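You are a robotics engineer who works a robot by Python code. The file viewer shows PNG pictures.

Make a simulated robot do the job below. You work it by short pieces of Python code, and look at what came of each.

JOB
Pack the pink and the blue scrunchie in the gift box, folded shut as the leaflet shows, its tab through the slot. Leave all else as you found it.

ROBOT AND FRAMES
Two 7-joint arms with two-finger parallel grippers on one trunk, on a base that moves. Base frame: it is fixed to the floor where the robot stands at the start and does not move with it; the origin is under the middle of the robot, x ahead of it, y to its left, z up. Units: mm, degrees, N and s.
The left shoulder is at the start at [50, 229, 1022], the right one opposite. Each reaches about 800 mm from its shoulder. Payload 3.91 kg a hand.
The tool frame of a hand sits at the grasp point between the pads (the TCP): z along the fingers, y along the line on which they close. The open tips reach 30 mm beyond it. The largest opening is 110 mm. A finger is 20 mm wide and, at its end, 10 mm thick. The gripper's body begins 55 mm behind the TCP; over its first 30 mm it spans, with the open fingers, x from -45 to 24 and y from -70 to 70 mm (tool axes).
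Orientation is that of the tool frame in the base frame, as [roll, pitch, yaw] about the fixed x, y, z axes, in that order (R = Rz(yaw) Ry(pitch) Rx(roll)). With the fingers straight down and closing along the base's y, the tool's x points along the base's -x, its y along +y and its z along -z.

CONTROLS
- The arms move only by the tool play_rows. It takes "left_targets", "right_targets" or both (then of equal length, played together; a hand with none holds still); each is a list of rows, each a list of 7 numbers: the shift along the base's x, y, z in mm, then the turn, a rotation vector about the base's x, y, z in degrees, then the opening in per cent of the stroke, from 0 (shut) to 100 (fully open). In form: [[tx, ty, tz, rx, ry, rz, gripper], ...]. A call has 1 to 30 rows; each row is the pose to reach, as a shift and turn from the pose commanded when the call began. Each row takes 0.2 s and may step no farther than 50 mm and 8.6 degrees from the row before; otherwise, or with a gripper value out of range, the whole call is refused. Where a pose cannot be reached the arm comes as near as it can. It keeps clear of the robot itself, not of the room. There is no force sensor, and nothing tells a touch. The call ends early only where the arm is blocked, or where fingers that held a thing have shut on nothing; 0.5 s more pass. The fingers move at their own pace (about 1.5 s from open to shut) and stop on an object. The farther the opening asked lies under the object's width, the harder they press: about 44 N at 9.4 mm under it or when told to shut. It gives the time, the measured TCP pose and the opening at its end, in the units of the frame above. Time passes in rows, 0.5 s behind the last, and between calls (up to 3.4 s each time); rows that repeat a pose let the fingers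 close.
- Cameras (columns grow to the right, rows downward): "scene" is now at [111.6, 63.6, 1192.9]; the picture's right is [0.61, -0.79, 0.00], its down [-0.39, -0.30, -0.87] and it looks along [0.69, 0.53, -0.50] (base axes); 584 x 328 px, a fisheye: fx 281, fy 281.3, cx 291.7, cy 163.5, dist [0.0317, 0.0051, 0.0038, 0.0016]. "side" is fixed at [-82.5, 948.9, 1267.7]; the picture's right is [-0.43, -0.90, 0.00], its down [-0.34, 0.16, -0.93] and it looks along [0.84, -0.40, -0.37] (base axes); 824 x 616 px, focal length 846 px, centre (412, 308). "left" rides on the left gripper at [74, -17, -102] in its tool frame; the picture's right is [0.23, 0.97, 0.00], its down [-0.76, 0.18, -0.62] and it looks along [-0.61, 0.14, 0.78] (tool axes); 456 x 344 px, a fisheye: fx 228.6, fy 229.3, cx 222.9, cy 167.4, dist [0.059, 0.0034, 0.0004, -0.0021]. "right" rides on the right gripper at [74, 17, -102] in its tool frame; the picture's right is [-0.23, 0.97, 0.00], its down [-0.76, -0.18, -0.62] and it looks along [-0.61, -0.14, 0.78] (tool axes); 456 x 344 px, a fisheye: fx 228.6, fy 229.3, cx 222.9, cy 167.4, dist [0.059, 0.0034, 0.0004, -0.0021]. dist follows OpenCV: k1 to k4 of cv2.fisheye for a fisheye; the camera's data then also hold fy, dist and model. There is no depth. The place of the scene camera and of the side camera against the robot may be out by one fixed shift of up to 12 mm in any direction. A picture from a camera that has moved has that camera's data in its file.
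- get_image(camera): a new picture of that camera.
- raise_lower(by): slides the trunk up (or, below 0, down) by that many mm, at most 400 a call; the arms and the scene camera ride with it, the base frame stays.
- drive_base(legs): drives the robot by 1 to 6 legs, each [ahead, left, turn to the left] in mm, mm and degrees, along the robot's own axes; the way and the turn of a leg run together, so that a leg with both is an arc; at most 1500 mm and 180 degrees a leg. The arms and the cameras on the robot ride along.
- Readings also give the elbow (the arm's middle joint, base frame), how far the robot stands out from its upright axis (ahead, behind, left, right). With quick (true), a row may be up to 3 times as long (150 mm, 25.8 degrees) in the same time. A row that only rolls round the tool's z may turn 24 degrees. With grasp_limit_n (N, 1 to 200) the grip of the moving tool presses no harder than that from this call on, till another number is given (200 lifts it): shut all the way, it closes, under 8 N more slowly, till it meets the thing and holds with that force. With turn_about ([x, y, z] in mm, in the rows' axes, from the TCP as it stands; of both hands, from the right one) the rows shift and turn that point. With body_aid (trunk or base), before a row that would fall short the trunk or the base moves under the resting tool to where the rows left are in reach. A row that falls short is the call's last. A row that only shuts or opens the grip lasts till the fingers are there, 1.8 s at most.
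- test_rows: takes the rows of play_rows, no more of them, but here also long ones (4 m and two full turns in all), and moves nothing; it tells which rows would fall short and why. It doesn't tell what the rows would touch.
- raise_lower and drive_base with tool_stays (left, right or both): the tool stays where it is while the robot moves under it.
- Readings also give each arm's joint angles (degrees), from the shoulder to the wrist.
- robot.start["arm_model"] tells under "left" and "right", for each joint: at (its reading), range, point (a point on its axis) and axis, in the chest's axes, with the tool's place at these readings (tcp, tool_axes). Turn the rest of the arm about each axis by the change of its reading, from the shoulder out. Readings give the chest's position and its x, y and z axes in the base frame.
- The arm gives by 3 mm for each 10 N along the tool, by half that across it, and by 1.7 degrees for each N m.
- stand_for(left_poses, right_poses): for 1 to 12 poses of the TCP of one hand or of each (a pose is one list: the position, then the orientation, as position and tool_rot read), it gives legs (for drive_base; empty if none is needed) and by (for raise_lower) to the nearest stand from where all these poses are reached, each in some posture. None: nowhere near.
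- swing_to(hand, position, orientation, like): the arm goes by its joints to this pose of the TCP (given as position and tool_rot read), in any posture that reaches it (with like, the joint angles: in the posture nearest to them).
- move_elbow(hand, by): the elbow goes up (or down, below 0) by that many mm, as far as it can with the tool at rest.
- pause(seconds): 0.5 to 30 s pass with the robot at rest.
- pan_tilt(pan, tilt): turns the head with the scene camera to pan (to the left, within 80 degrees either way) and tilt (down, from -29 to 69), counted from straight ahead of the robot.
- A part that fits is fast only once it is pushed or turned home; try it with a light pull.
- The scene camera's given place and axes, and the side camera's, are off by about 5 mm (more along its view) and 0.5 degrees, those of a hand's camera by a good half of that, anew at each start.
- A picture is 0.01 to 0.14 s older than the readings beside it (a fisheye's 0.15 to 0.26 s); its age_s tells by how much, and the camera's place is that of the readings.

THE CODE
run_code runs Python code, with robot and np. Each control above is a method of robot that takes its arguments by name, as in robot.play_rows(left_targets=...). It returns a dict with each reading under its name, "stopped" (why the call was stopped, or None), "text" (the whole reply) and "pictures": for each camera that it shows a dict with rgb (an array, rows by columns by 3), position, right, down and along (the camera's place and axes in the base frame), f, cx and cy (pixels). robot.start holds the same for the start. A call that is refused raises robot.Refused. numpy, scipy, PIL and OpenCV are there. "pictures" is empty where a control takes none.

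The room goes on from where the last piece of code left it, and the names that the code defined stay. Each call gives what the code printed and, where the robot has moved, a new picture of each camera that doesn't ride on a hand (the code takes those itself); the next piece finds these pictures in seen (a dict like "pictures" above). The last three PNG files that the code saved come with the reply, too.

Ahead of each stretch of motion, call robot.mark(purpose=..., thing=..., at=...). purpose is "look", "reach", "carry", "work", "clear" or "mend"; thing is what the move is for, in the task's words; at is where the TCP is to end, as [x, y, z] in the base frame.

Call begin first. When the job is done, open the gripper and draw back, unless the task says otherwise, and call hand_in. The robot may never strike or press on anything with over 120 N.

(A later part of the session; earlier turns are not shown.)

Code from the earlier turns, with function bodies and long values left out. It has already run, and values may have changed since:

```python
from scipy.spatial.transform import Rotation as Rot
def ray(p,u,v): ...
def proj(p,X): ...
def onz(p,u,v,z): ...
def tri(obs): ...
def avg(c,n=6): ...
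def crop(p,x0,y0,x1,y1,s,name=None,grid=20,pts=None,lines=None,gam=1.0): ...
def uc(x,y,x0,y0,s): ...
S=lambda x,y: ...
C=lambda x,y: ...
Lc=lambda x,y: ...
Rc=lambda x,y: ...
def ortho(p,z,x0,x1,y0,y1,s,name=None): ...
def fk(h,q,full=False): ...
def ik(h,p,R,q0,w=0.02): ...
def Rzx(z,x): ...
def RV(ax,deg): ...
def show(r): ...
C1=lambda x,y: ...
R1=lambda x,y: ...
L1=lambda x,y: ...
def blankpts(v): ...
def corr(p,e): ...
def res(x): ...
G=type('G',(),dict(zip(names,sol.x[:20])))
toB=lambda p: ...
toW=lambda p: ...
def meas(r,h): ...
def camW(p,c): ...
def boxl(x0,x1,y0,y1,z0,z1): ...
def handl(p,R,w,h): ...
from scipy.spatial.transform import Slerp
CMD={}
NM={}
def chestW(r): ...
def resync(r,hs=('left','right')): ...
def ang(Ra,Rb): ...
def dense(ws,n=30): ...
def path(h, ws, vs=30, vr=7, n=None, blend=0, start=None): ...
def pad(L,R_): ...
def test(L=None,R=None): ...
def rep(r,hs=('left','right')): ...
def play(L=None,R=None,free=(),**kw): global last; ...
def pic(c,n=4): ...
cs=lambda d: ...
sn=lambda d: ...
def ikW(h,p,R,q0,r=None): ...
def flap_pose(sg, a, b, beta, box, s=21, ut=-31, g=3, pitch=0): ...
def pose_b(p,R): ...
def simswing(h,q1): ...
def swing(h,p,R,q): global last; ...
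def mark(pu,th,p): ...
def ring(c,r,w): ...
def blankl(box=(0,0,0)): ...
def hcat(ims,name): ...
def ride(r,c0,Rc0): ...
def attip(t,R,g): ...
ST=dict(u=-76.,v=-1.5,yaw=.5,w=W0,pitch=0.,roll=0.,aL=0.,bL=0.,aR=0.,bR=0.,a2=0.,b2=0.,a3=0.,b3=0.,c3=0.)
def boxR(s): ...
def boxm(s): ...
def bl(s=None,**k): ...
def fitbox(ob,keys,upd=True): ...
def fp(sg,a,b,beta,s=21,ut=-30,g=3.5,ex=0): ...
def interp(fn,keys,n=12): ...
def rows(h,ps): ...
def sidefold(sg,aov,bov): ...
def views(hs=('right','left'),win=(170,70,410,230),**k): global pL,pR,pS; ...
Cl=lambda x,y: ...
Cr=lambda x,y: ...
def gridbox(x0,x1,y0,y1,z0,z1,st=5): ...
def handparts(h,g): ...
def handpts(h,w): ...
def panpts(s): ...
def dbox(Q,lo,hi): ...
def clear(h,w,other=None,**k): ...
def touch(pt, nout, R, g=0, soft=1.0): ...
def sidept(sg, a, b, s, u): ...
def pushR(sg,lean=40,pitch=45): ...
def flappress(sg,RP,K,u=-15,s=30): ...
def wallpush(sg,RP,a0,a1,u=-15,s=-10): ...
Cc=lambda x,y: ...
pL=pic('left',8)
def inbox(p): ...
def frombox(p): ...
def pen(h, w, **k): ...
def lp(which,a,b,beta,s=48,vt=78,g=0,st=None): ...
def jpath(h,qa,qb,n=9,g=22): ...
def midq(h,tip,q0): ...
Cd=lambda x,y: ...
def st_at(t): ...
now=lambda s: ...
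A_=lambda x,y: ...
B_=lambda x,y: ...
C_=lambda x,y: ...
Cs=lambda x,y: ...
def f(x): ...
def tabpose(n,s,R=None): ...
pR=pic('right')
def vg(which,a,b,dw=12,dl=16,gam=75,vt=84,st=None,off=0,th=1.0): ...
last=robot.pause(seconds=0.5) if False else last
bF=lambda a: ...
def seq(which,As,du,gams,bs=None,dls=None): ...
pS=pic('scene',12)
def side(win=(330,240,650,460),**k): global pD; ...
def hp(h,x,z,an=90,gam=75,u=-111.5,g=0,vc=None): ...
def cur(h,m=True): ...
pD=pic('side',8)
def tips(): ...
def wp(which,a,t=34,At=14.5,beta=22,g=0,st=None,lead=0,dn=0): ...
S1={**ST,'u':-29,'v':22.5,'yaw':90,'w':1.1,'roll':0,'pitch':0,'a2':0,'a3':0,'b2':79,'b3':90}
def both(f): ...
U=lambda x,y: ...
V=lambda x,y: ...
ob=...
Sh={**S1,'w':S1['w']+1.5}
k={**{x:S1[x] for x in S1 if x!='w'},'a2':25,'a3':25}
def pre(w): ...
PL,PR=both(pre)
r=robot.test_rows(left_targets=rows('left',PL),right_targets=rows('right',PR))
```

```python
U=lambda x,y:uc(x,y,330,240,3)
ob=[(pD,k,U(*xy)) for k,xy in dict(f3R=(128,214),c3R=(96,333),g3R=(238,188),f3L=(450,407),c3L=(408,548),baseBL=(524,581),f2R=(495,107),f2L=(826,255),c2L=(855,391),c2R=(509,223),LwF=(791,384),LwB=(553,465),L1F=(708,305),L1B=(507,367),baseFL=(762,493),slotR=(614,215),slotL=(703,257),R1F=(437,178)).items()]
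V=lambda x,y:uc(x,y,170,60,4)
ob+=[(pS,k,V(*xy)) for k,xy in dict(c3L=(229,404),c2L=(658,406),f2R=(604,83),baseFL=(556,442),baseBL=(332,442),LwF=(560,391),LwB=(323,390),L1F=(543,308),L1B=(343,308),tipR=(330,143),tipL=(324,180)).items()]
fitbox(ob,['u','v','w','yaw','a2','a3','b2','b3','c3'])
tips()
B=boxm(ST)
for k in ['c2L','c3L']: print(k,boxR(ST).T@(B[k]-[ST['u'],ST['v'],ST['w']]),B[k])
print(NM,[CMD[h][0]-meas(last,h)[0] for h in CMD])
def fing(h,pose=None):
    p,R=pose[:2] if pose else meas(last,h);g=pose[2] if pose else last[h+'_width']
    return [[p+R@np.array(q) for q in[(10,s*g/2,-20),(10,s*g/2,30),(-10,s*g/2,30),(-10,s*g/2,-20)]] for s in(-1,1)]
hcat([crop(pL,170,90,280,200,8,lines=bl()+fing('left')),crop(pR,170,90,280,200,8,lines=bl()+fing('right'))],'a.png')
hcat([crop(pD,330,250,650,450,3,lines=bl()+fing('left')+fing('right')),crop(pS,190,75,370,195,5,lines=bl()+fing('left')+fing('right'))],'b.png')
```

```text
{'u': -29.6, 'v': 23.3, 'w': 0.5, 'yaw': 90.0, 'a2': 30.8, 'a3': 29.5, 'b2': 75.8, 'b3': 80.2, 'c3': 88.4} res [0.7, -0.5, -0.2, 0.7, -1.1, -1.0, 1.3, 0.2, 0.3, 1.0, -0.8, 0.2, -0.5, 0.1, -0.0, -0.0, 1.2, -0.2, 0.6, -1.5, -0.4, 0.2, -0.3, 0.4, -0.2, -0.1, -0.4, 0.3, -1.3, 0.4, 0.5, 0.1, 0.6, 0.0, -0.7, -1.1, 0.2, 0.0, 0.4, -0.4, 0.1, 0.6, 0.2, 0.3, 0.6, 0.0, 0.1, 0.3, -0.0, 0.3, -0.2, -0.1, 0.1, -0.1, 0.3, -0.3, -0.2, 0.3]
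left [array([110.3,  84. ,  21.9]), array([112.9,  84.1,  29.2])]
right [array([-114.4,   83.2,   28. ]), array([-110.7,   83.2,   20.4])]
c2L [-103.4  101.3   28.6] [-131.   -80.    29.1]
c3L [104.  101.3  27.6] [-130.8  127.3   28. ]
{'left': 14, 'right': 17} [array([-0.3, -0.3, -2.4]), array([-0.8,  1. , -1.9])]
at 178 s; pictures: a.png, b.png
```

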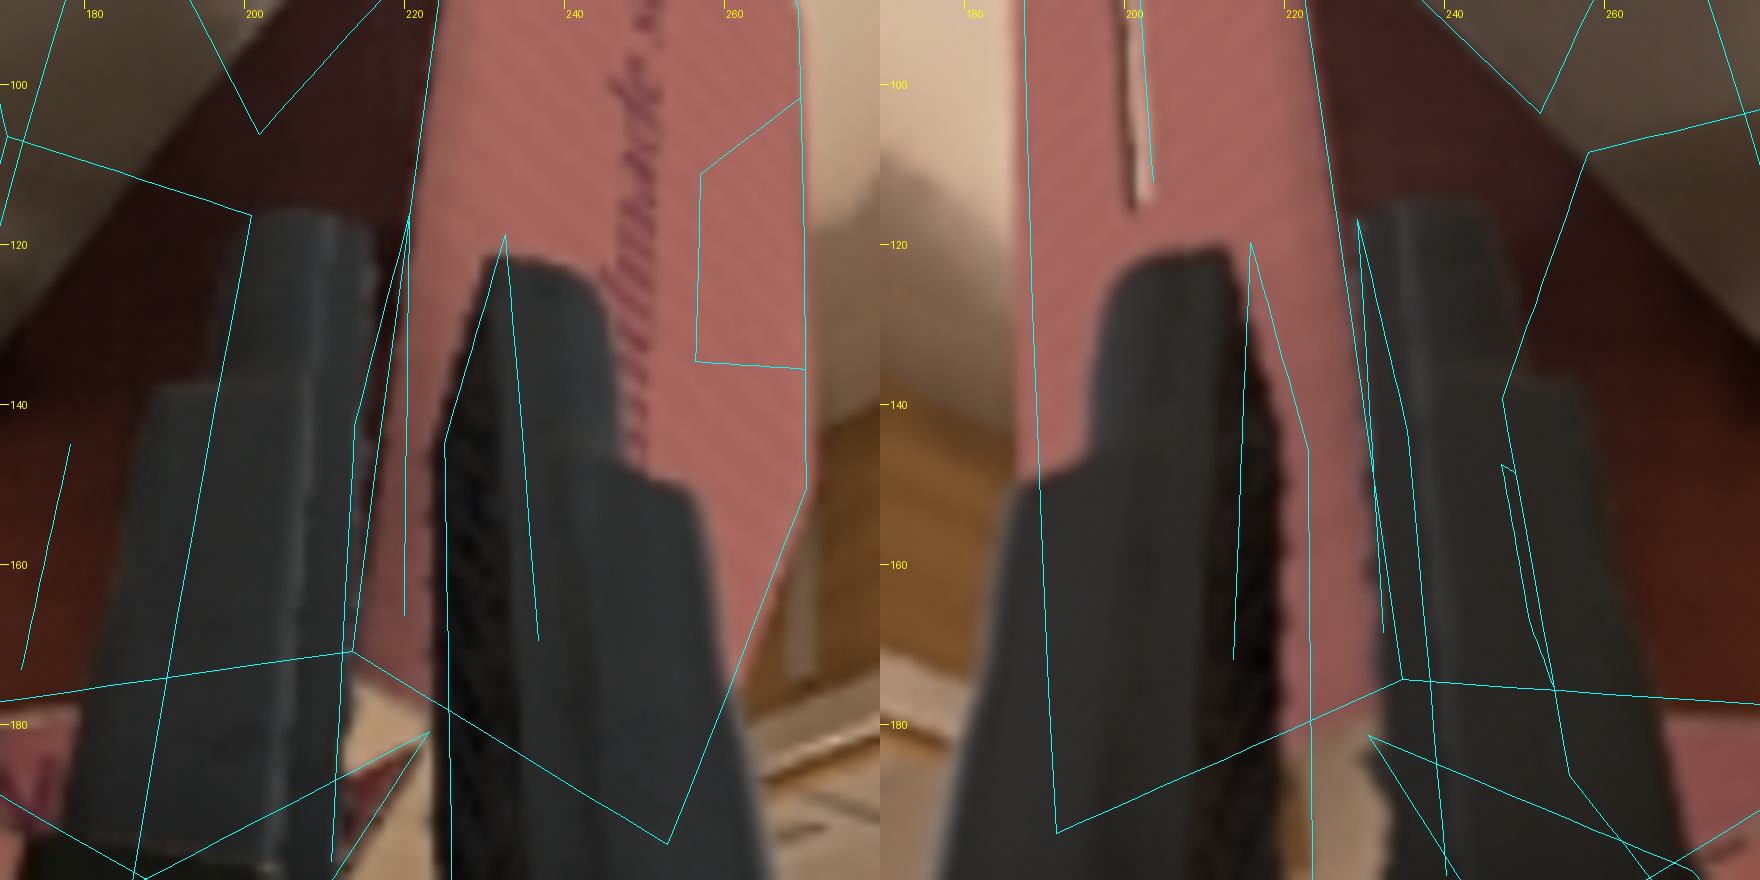

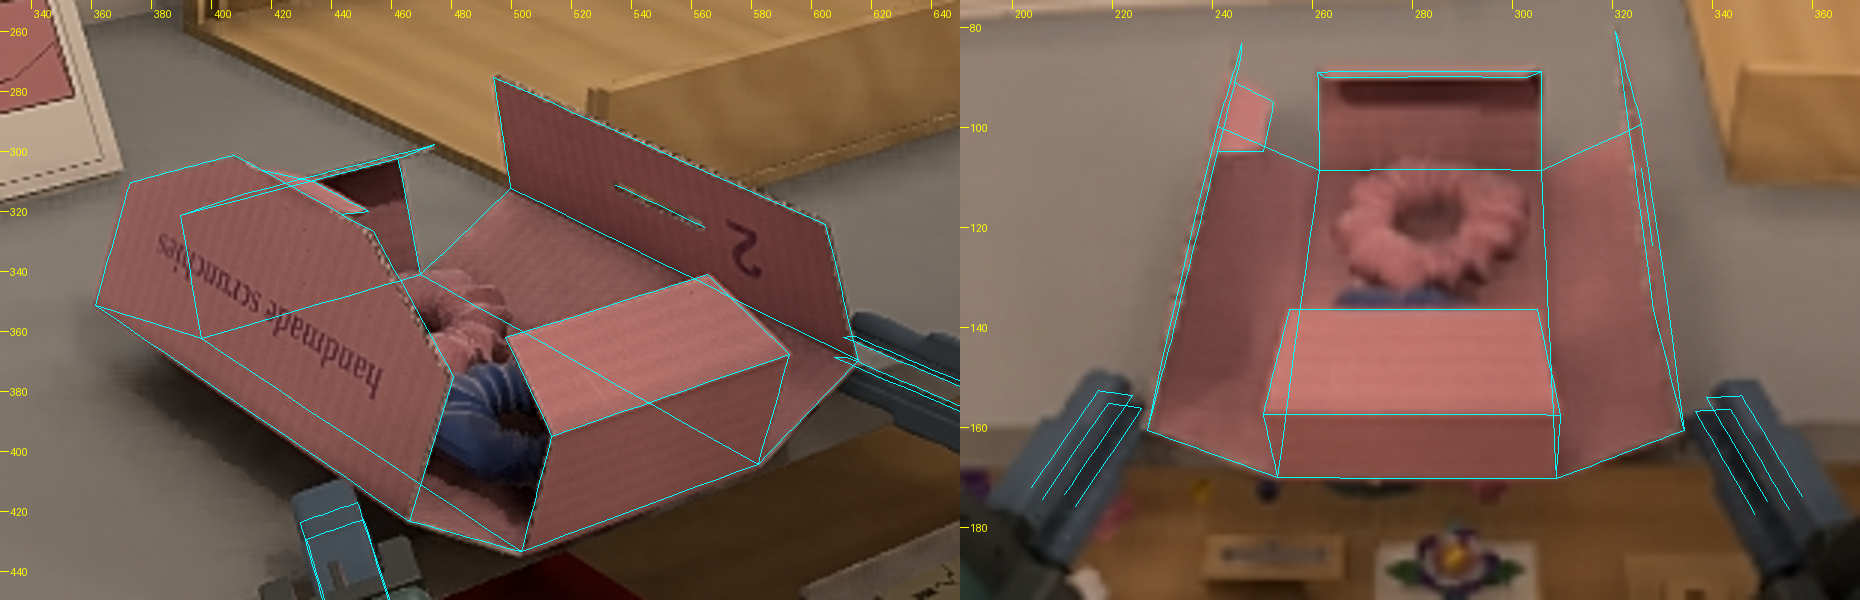

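```python
CMD['left'][0]=CMD['left'][0]+[0,.1,.7];CMD['right'][0]=CMD['right'][0]+[.4,-.5,1.3]
S2={**ST,'w':.8};VT=70
def vq(w,a,b,du=0,dz=0,off=0,vt=None,dw=6.2,dl=6.2,gam=64,g=None):
    x=vg(w,a,b,dw,dl,gam,VT if vt is None else vt,st={**S2,'u':S2['u']+du,'w':S2['w']+dz},off=off)
    if g is not None:x[2]=g
    return x
def f(w):
    a0,b0=(30.5,78) if w==2 else (29.5,81)
    return [vq(w,a0-1,b0,off=6,vt=79,g=8.5),vq(w,a0,b0,off=3.5,vt=72,g=8.5),vq(w,a0,b0,off=.5,g=8.5),vq(w,a0+1.5,b0+2,off=-1,g=8.5),vq(w,35,84,1,0,-1,g=8.5),vq(w,39,85,8,.5,-1,g=8.5),vq(w,43,86,21,1,-.8,g=8.5),vq(w,46,86,34,1,-.6,g=8.5),vq(w,48,86,40,.5,-.5,g=8.5)]
PL,PR=both(f)
print([clear('left',l,other=r).split('; ')[4] for l,r in zip(PL,PR)],[clear('right',r,other=l).split('; ')[4] for l,r in zip(PL,PR)])
r=robot.test_rows(left_targets=rows('left',PL),right_targets=rows('right',PR));assert 'every row is in reach' in r['text'],r['text']
mark('work','gift box front and back flaps',PR[-1][0])
play(L=PL,R=PR)
ST.update(a2=48,a3=48,b2=84,b3=86,u=S2['u']+40)
views(win=(170,40,410,200));side(win=(300,220,620,440))
```

```text
['table 7', 'table 8', 'table 9', 'table 11', 'table 15', 'table 15', 'table 19', 'table 22', 'table 22'] ['table 8', 'table 9', 'table 9', 'table 12', 'table 15', 'table 15', 'table 19', 'table 22', 'table 22']
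  left at [-83.6 134.6  43. ] err [-1.2  0.8 -0.2] rot err [0.1 0.1 0.3] w 7.8 q [ 30.  49. -60. 112. -50. -29.  10.]
  right at [-82.8 -85.2  40.8] err [-0.3  1.9 -2.4] rot err [-0.2 -0.1 -0. ] w 8.9 q [  78.   39. -121.  110.  -45.  -61.   36.]
  t 180.0 chest [111.7, 389.8, 1092.3] stopped None
at 180 s; pictures: scene, side, a.png, b.png, c.png
```

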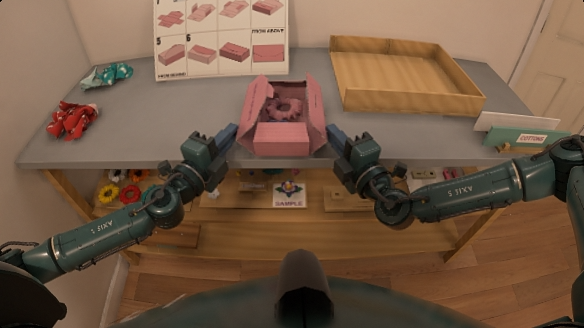

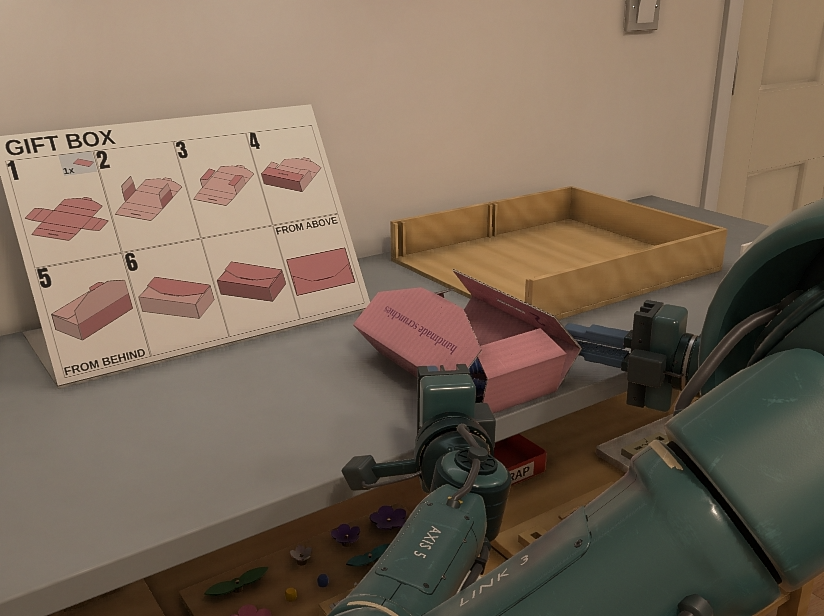

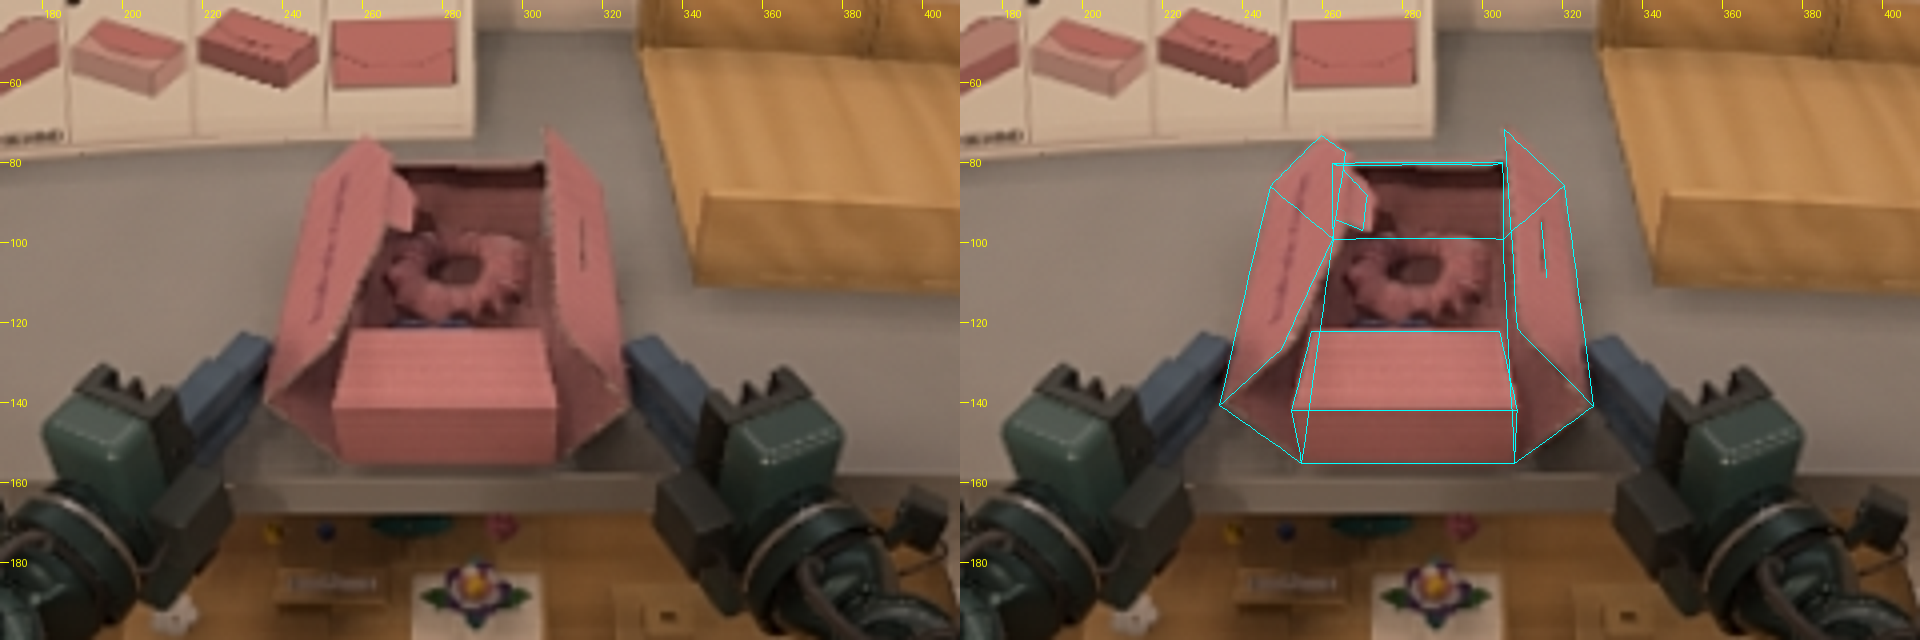

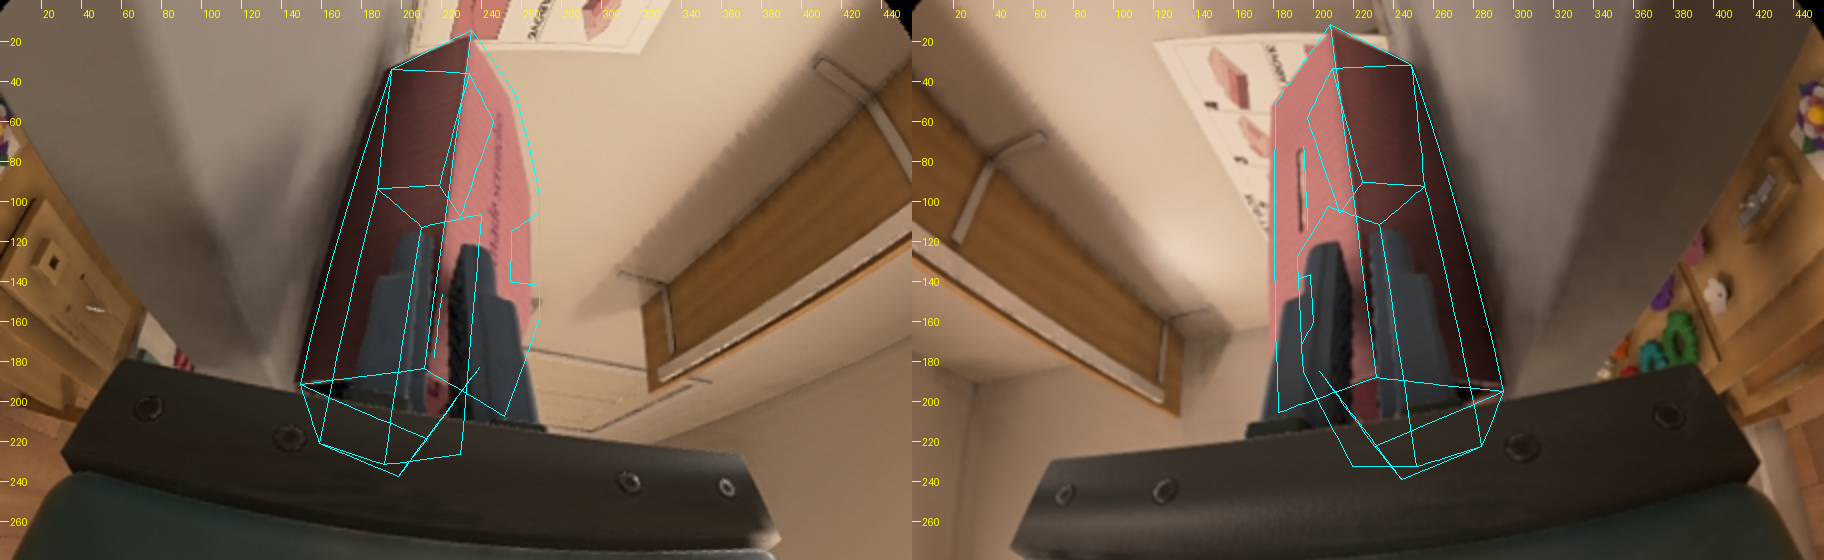

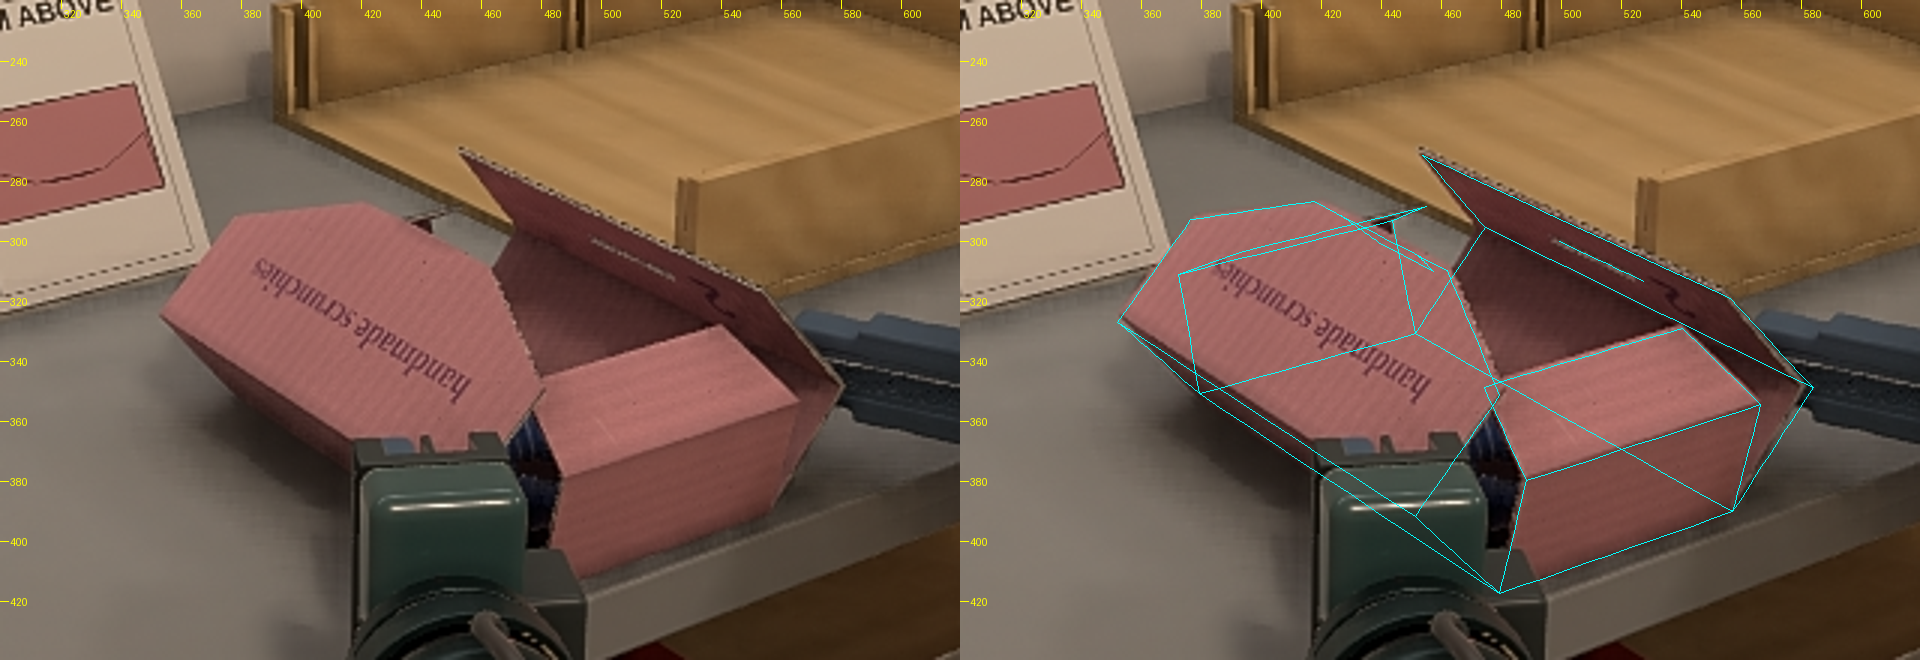

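```python
U=lambda x,y:uc(x,y,300,220,3)
ob=[(pD,k,U(*xy)) for k,xy in dict(f3R=(235,218),c3R=(162,316),g3R=(362,203),f3L=(546,392),f2R=(460,152),f2L=(763,291),c2L=(843,384),c2R=(518,225),LwF=(798,400),LwB=(566,477),L1F=(720,325),baseFL=(773,505),slotR=(590,239),slotL=(676,278)).items()]
V=lambda x,y:uc(x,y,170,40,4)
ob+=[(pS,k,V(*xy)) for k,xy in dict(c3L=(265,400),c2L=(627,404),c3R=(313,180),c2R=(603,184),f3R=(366,138),f2R=(547,128),baseFL=(555,462),baseBL=(342,462),LwF=(557,407),LwB=(334,407),L1F=(541,329),L1B=(353,329),tipR=(416,198),tipL=(412,232)).items()]
fitbox(ob,['u','v','w','yaw','a2','a3','b2','b3','c3','roll','pitch'])
def contacts():
    for h,w in(('left',3),('right',2)):
        a,b=ST[f'a{w}'],ST[f'b{w}'];e=lambda d:np.array([cs(d),sn(d)]);c=np.array([G.a,0])+G.h*e(a)
        for nm,(p,R) in(('meas',meas(last,h)),('cmd',CMD[h][:2])):
            g=last[h+'_width'];Q=[boxR(ST).T@(p+R@np.array([-9.5,sy*g/2,30])-[ST['u'],ST['v'],ST['w']]) for sy in((-1,1) if h=='left' else(1,-1))]
            d=[np.array([q[0]*(1 if w==3 else -1),q[2]])-c for q in Q]
            print(h,nm,'dw %.1f gap %.1f | dl %.1f gap %.1f | vbox %.1f'%(-d[0]@e(a),d[0]@e(a-90),d[1]@e(a+b),d[1]@e(a+b-90),Q[0][1]))
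contacts()
```

```text
{'u': 12.2, 'v': 23.0, 'w': 0.2, 'yaw': 90.0, 'a2': 51.0, 'a3': 50.2, 'b2': 80.7, 'b3': 87.0, 'c3': 89.2, 'roll': 0.3, 'pitch': -0.2} res [0.6, 0.4, -0.8, 0.5, 0.1, -0.2, -0.1, -0.6, -1.1, -0.1, 0.5, 0.3, 1.1, -0.6, 0.3, 0.2, 0.0, 0.6, -0.6, -0.1, -0.1, 0.3, -0.9, 1.5, 1.1, -0.4, 0.3, -0.5, -0.2, -0.1, 0.7, -0.9, 0.1, 0.9, -0.4, -0.2, 0.6, -0.7, -1.2, -0.5, 0.0, -0.2, 0.2, -0.5, 0.3, 0.1, -0.2, -0.1, 0.0, 0.0, 0.1, -0.1, -0.1, -0.2, 0.0, 0.1]
left meas dw 4.6 gap 2.7 | dl 2.4 gap 1.2 | vbox 73.0
left cmd dw 4.9 gap 1.8 | dl 3.3 gap 0.8 | vbox 71.9
right meas dw 8.7 gap 1.7 | dl 3.7 gap -2.5 | vbox 72.4
right cmd dw 5.6 gap 1.7 | dl 4.2 gap 0.5 | vbox 72.1
at 180 s; pictures: none, as the robot has not moved
```

```python
S2={**ST,'u':12,'v':23,'w':.5,'roll':0,'pitch':0,'yaw':90};VT=72
camS=np.array(pS['position']);print(camS)
kk={**{x:S2[x] for x in S2 if x!='w'},'a2':90,'b2':88,'aL':88,'bL':86,'aR':86,'bR':88}
def occ(poses,pts):
    Q=np.vstack([v for h,w in poses.items() for v in handpts(h,w).values()]);o=[]
    for t in pts:
        d=t-camS;d/=np.linalg.norm(d);o.append(np.linalg.norm(np.cross(Q-camS,d),axis=1).min())
    return np.round(o)
B=boxm({**S2,**kk})
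for gl,dwl,dll,gr,dwr,dlr in[(64,12,36,50,13,15),(64,16,32,55,14,16),(60,18,32,55,14,14),(60,18,32,45,14,14),(55,18,32,45,16,18),(64,18,34,60,15,15),(64,18,34,50,17,17)]:
    r=vq(2,90,88,dw=dwr,dl=dlr,gam=gr)
    s=''
    for a3,b3 in[(82,82),(91,91)]:
        l=vq(3,a3,b3,dw=dwl,dl=dll,gam=gl);s+=f" | {clear('left',l,other=r,**{**kk,'a3':a3,'b3':b3}).split('; ')[-1]} occ {occ(dict(left=l,right=r),[B['slotL'],B['slotR']])}"
    print((gl,dwl,dll,gr,dwr,dlr),s)
```

```text
[-494.3   -0.8  421.1]
(64, 12, 36, 50, 13, 15)  | hands 45 occ [17. 29.] | hands 28 occ [17. 29.]
(64, 16, 32, 55, 14, 16)  | hands 46 occ [17. 30.] | hands 30 occ [17. 30.]
(60, 18, 32, 55, 14, 14)  | hands 57 occ [20. 35.] | hands 37 occ [20. 35.]
(60, 18, 32, 45, 14, 14)  | hands 60 occ [19. 34.] | hands 48 occ [19. 34.]
(55, 18, 32, 45, 16, 18)  | hands 55 occ [15. 29.] | hands 43 occ [15. 29.]
(64, 18, 34, 60, 15, 15)  | hands 45 occ [20. 36.] | hands 28 occ [20. 36.]
(64, 18, 34, 50, 17, 17)  | hands 55 occ [18. 34.] | hands 39 occ [18. 34.]
at 180 s; pictures: none, as the robot has not moved
```

```python
TR=[(53,82,5.6,4.6,64,8.5),(58,83,5.8,5,63,8.5),(64,84,7,7,61,None),(70,85,9,9.5,58,None),(76,86,11,12,55,None),(81.5,87,12.5,14.5,52,None),(86,87.5,13.6,16.3,50,None),(88.5,88,14,17,48.5,None),(89.5,88,14,17,48,None)]
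TL=[(50.2+i*.6,87,4.9+i*.06,3.5+i*.12,64,8.5) for i in range(7)]+[(56,86,5.6,5,64,8.5),(59.5,85,7,8,64,None),(63.5,84,8.5,12,64,None),(67.5,83,10,17,63.5,None),(71,82,11.2,23,63,None),(74,82,12.3,29.5,62.5,None),(76.5,82,13,34.5,62,None),(77.5,82,13,36,62,None)]
def vr(w,a,b,dw,dl,gm,g=None,**k): return vq(w,a,b,dw=dw,dl=dl,gam=gm,g=g,off=.3,**k)
PR=[vr(2,*t) for t in TR];PL=[vr(3,*t) for t in TL]
print([round(ang(a[1],b[1]),1) for a,b in zip([CMD['right']]+PR,PR)],[round(ang(a[1],b[1]),1) for a,b in zip([CMD['left']]+PL,PL)])
print(PL[0][0]-CMD['left'][0],PR[0][0]-CMD['right'][0],[round(x[2],1) for x in PR],[round(x[2],1) for x in PL])
d,n=pad(PL,PR)
r=robot.test_rows(left_targets=rows('left',d['left']),right_targets=rows('right',d['right']));assert 'every row is in reach' in r['text'],r['text']
mark('work','gift box lids',PL[-1][0])
play(L=PL,R=PR)
ST.update(S2);ST.update(kk);ST.update(a2=89.5,a3=77.5,b3=82)
views(win=(210,50,370,160));side(win=(300,220,620,440))
```

```text
[np.float64(1.2), np.float64(6.5), np.float64(9.9), np.float64(8.3), np.float64(7.9), np.float64(8.2), np.float64(6.0), np.float64(3.5), np.float64(1.1)] [np.float64(4.7), np.float64(1.0), np.float64(1.0), np.float64(1.0), np.float64(1.0), np.float64(1.0), np.float64(1.0), np.float64(4.1), np.float64(8.7), np.float64(8.4), np.float64(7.6), np.float64(6.8), np.float64(6.0), np.float64(4.4), np.float64(1.7)]
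[-0.4  0.2 -1.7] [-0.3  1.7  1.4] [8.5, 8.5, np.float64(11.7), np.float64(15.0), np.float64(18.2), np.float64(21.0), np.float64(23.1), np.float64(23.8), np.float64(23.8)] [8.5, 8.5, 8.5, 8.5, 8.5, 8.5, 8.5, 8.5, np.float64(12.4), np.float64(16.7), np.float64(22.0), np.float64(28.2), np.float64(34.7), np.float64(39.7), np.float64(41.2)]
Traceback (most recent call last):
  File "code93", line 10, in <module>
    play(L=PL,R=PR)
    ~~~~^^^^^^^^^^^
  File "code10", line 53, in play
    r=robot.play_rows(**{h+'_targets':rows(h,x[i:i+m]) for h,x in d.items()},**kw);last=r
Refused: row 3 steps farther than a row can; nothing moved
at 180 s; pictures: scene, side
```

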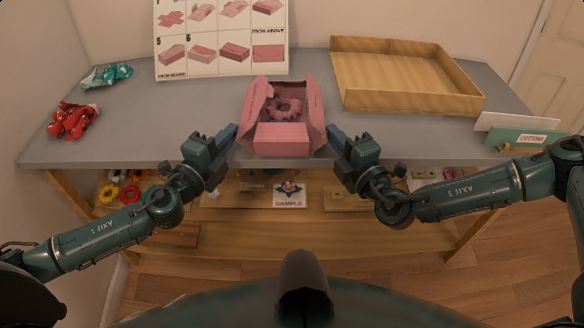

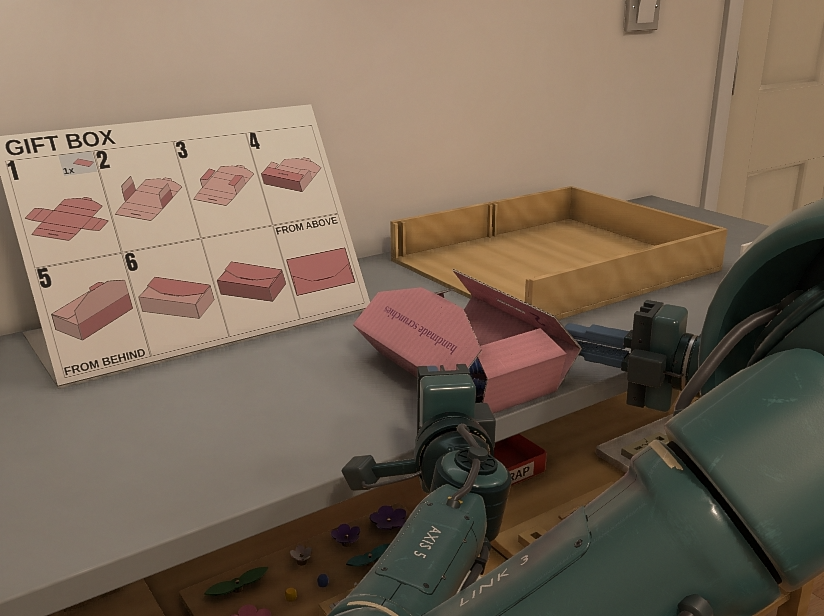

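```python
def sched(w,As,tab):
    tab=np.array(tab,float);P=[vr(w,a,*[np.interp(a,tab[:,0],tab[:,j]) for j in(1,2,3,4)]) for a in As]
    # openings in steps of at least 3.1 mm, ending on the last one
    gs=[x[2] for x in P];out=[gs[-1]]
    for g in gs[-2::-1]: out.append(g if abs(out[-1]-g)>=3.1 else (out[-1]-np.sign(out[-1]-g)*3.1 if abs(out[-1]-g)>1.8 else out[-1]))
    g0=CMD['left' if w==3 else 'right'][2]
    for x,g in zip(P,out[::-1]): x[2]=g if abs(g-g0)>=3.1 else g0
    return P
PR=sched(2,[53.5,58,63,68,73,78,82.5,86,88.5,89.5],[(51,81,5.4,4.8,64),(58,83,5.8,5.4,62),(70,85,9,9.5,57),(89.5,88,14,17,48)])
PL=sched(3,[51,51.5,52,52.5,53,53.5,54,55,57,60,63.5,67,70.5,73.7,76.3,77.5],[(50,84,4.5,4.3,64),(56,84,5.2,5.4,64),(63.5,83.5,8.5,12,64),(71,82,11.2,23,63),(77.5,82,13,36,62)])
print([round(float(ang(a[1],b[1])),1) for a,b in zip([CMD['right']]+PR,PR)],[round(float(ang(a[1],b[1])),1) for a,b in zip([CMD['left']]+PL,PL)])
print(PL[0][0]-CMD['left'][0],PR[0][0]-CMD['right'][0],np.round([x[2] for x in PR],1),np.round([x[2] for x in PL],1))
mark('work','gift box lids',PL[-1][0])
play(L=PL,R=PR)
ST.update(S2);ST.update(kk);ST.update(a2=89.5,a3=77.5,b3=82)
views(win=(170,40,410,200));side(win=(300,220,620,440))
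```

```text
[1.4, 5.9, 7.2, 6.8, 6.9, 6.9, 6.0, 4.6, 3.3, 1.3] [1.4, 0.7, 0.7, 0.7, 0.7, 0.6, 0.6, 1.3, 3.8, 6.2, 5.7, 8.0, 6.0, 6.3, 4.6, 2.0]
[-0.4 -0.6  1.5] [-0.   1.9  2.7] [ 8.5  8.5  8.5 14.1 17.6 17.6 20.7 23.8 23.8 23.8] [ 8.5  8.5  8.5  8.5  8.5  8.5  8.5  8.5  8.5 13.2 16.8 22.  27.4 33.5 38.1 41.2]
  left at [-83.1  86.4  72.7] err [-1.1 -1.1 -0.2] rot err [ 0.5 -0.1  0.3] w 41.7 q [ 66.  44. -89. 120.  -1. -58. -54.]
  right at [-75.2 -43.8  70.1] err [ 0.8 -0.8 -0.8] rot err [-0.2  0.1  0. ] w 23.8 q [ 105.   30. -128.  114.   10.  -42.  -23.]
  t 183.5 chest [111.9, 388.5, 1093.6] stopped None
at 184 s; pictures: scene, side, a.png, b.png, c.png
```

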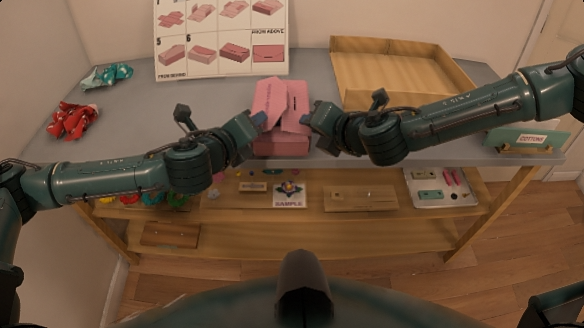

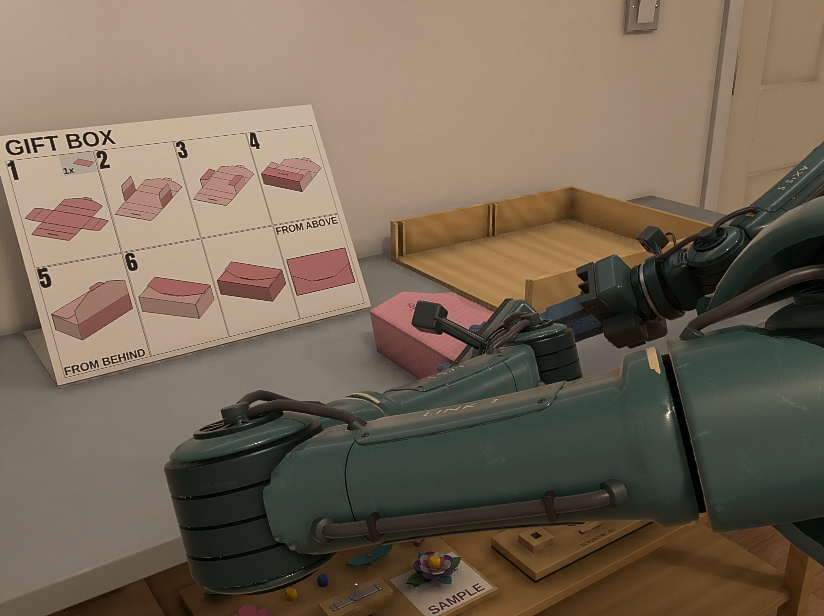

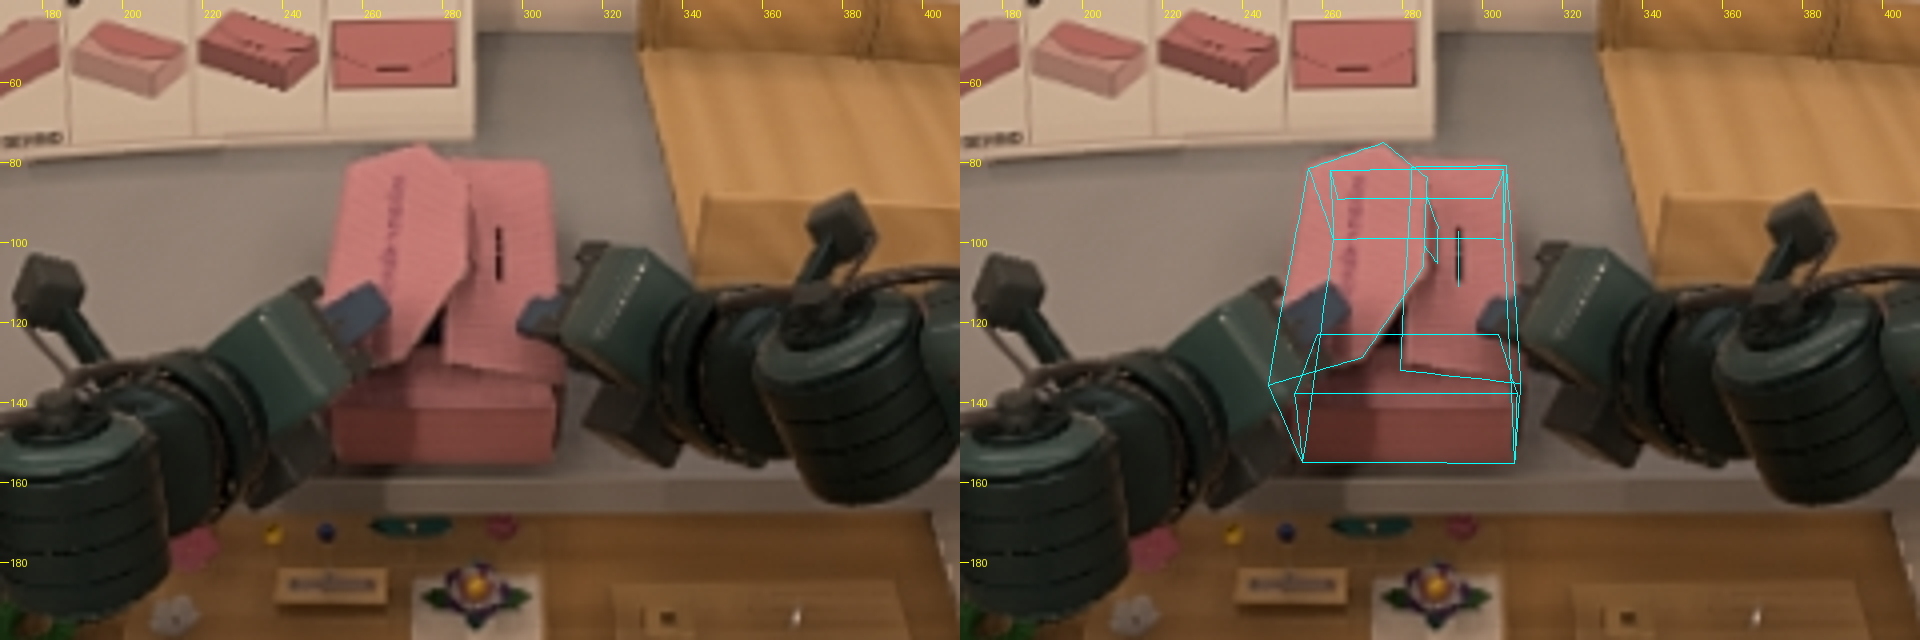

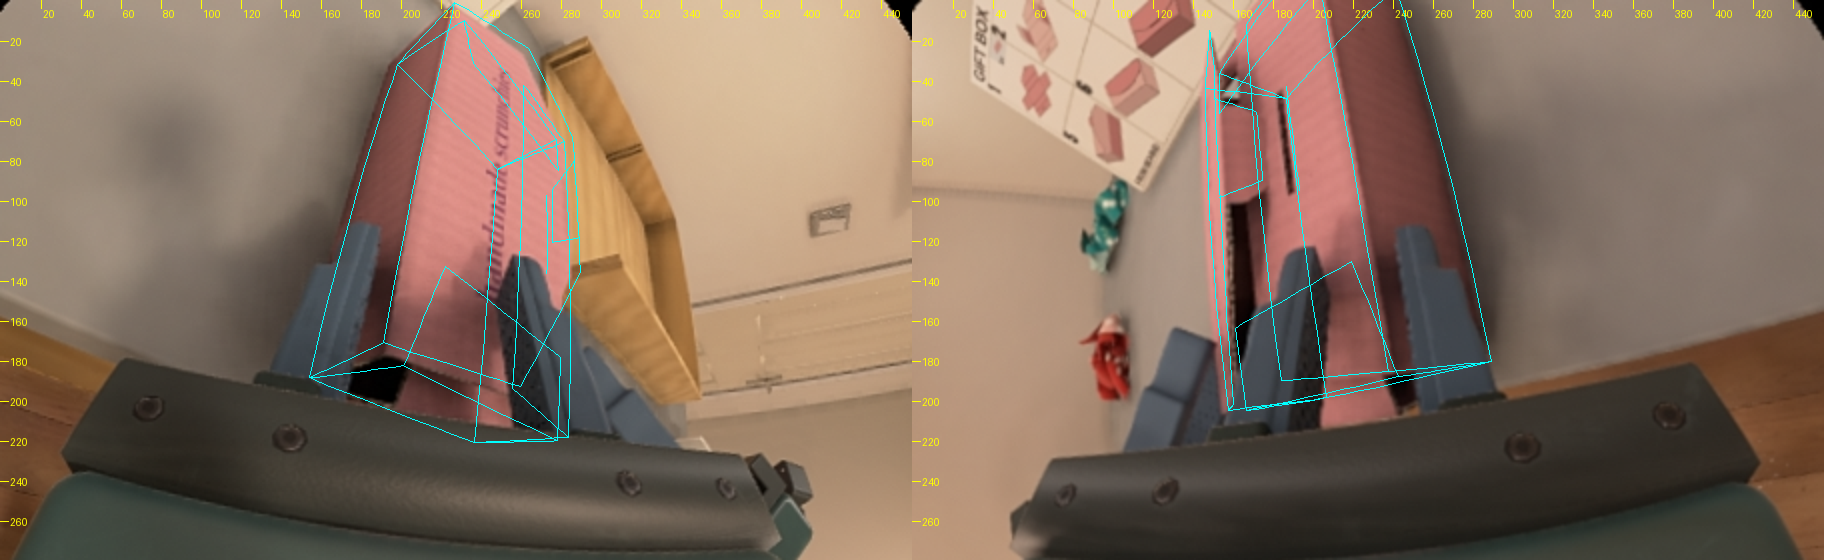

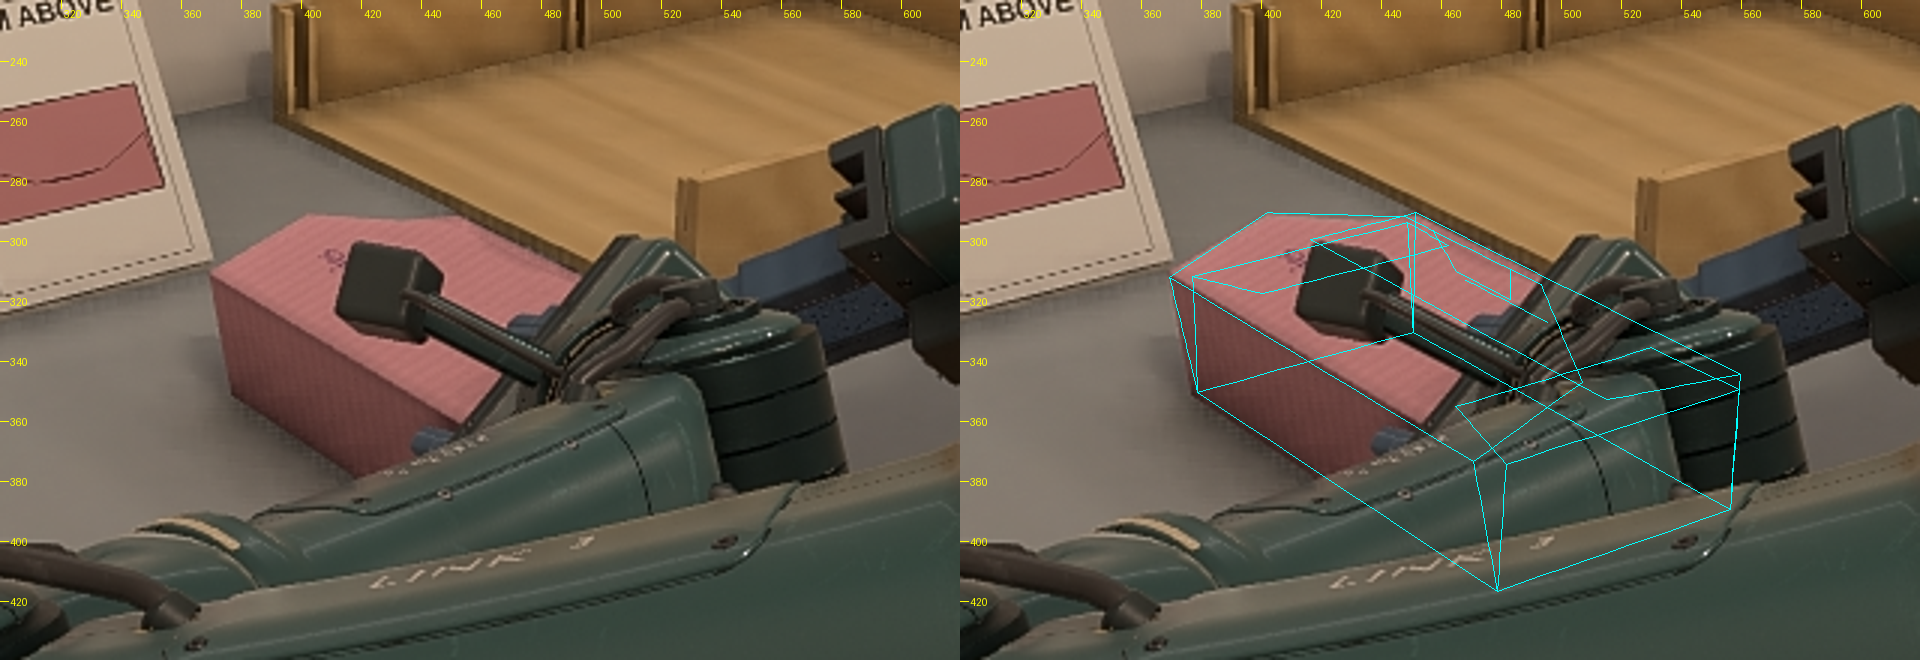

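```python
pR=pic('right',10);pS=pic('scene',12);pL=pic('left',8);pD=pic('side',8)
hcat([crop(pR,135,20,225,130,9,grid=10),crop(pS,245,70,320,160,11,grid=10)],'a.png')
hcat([crop(pD,360,280,500,385,7),crop(pL,150,0,310,225,4)],'b.png')
```

```text
at 184 s; pictures: a.png, b.png
```

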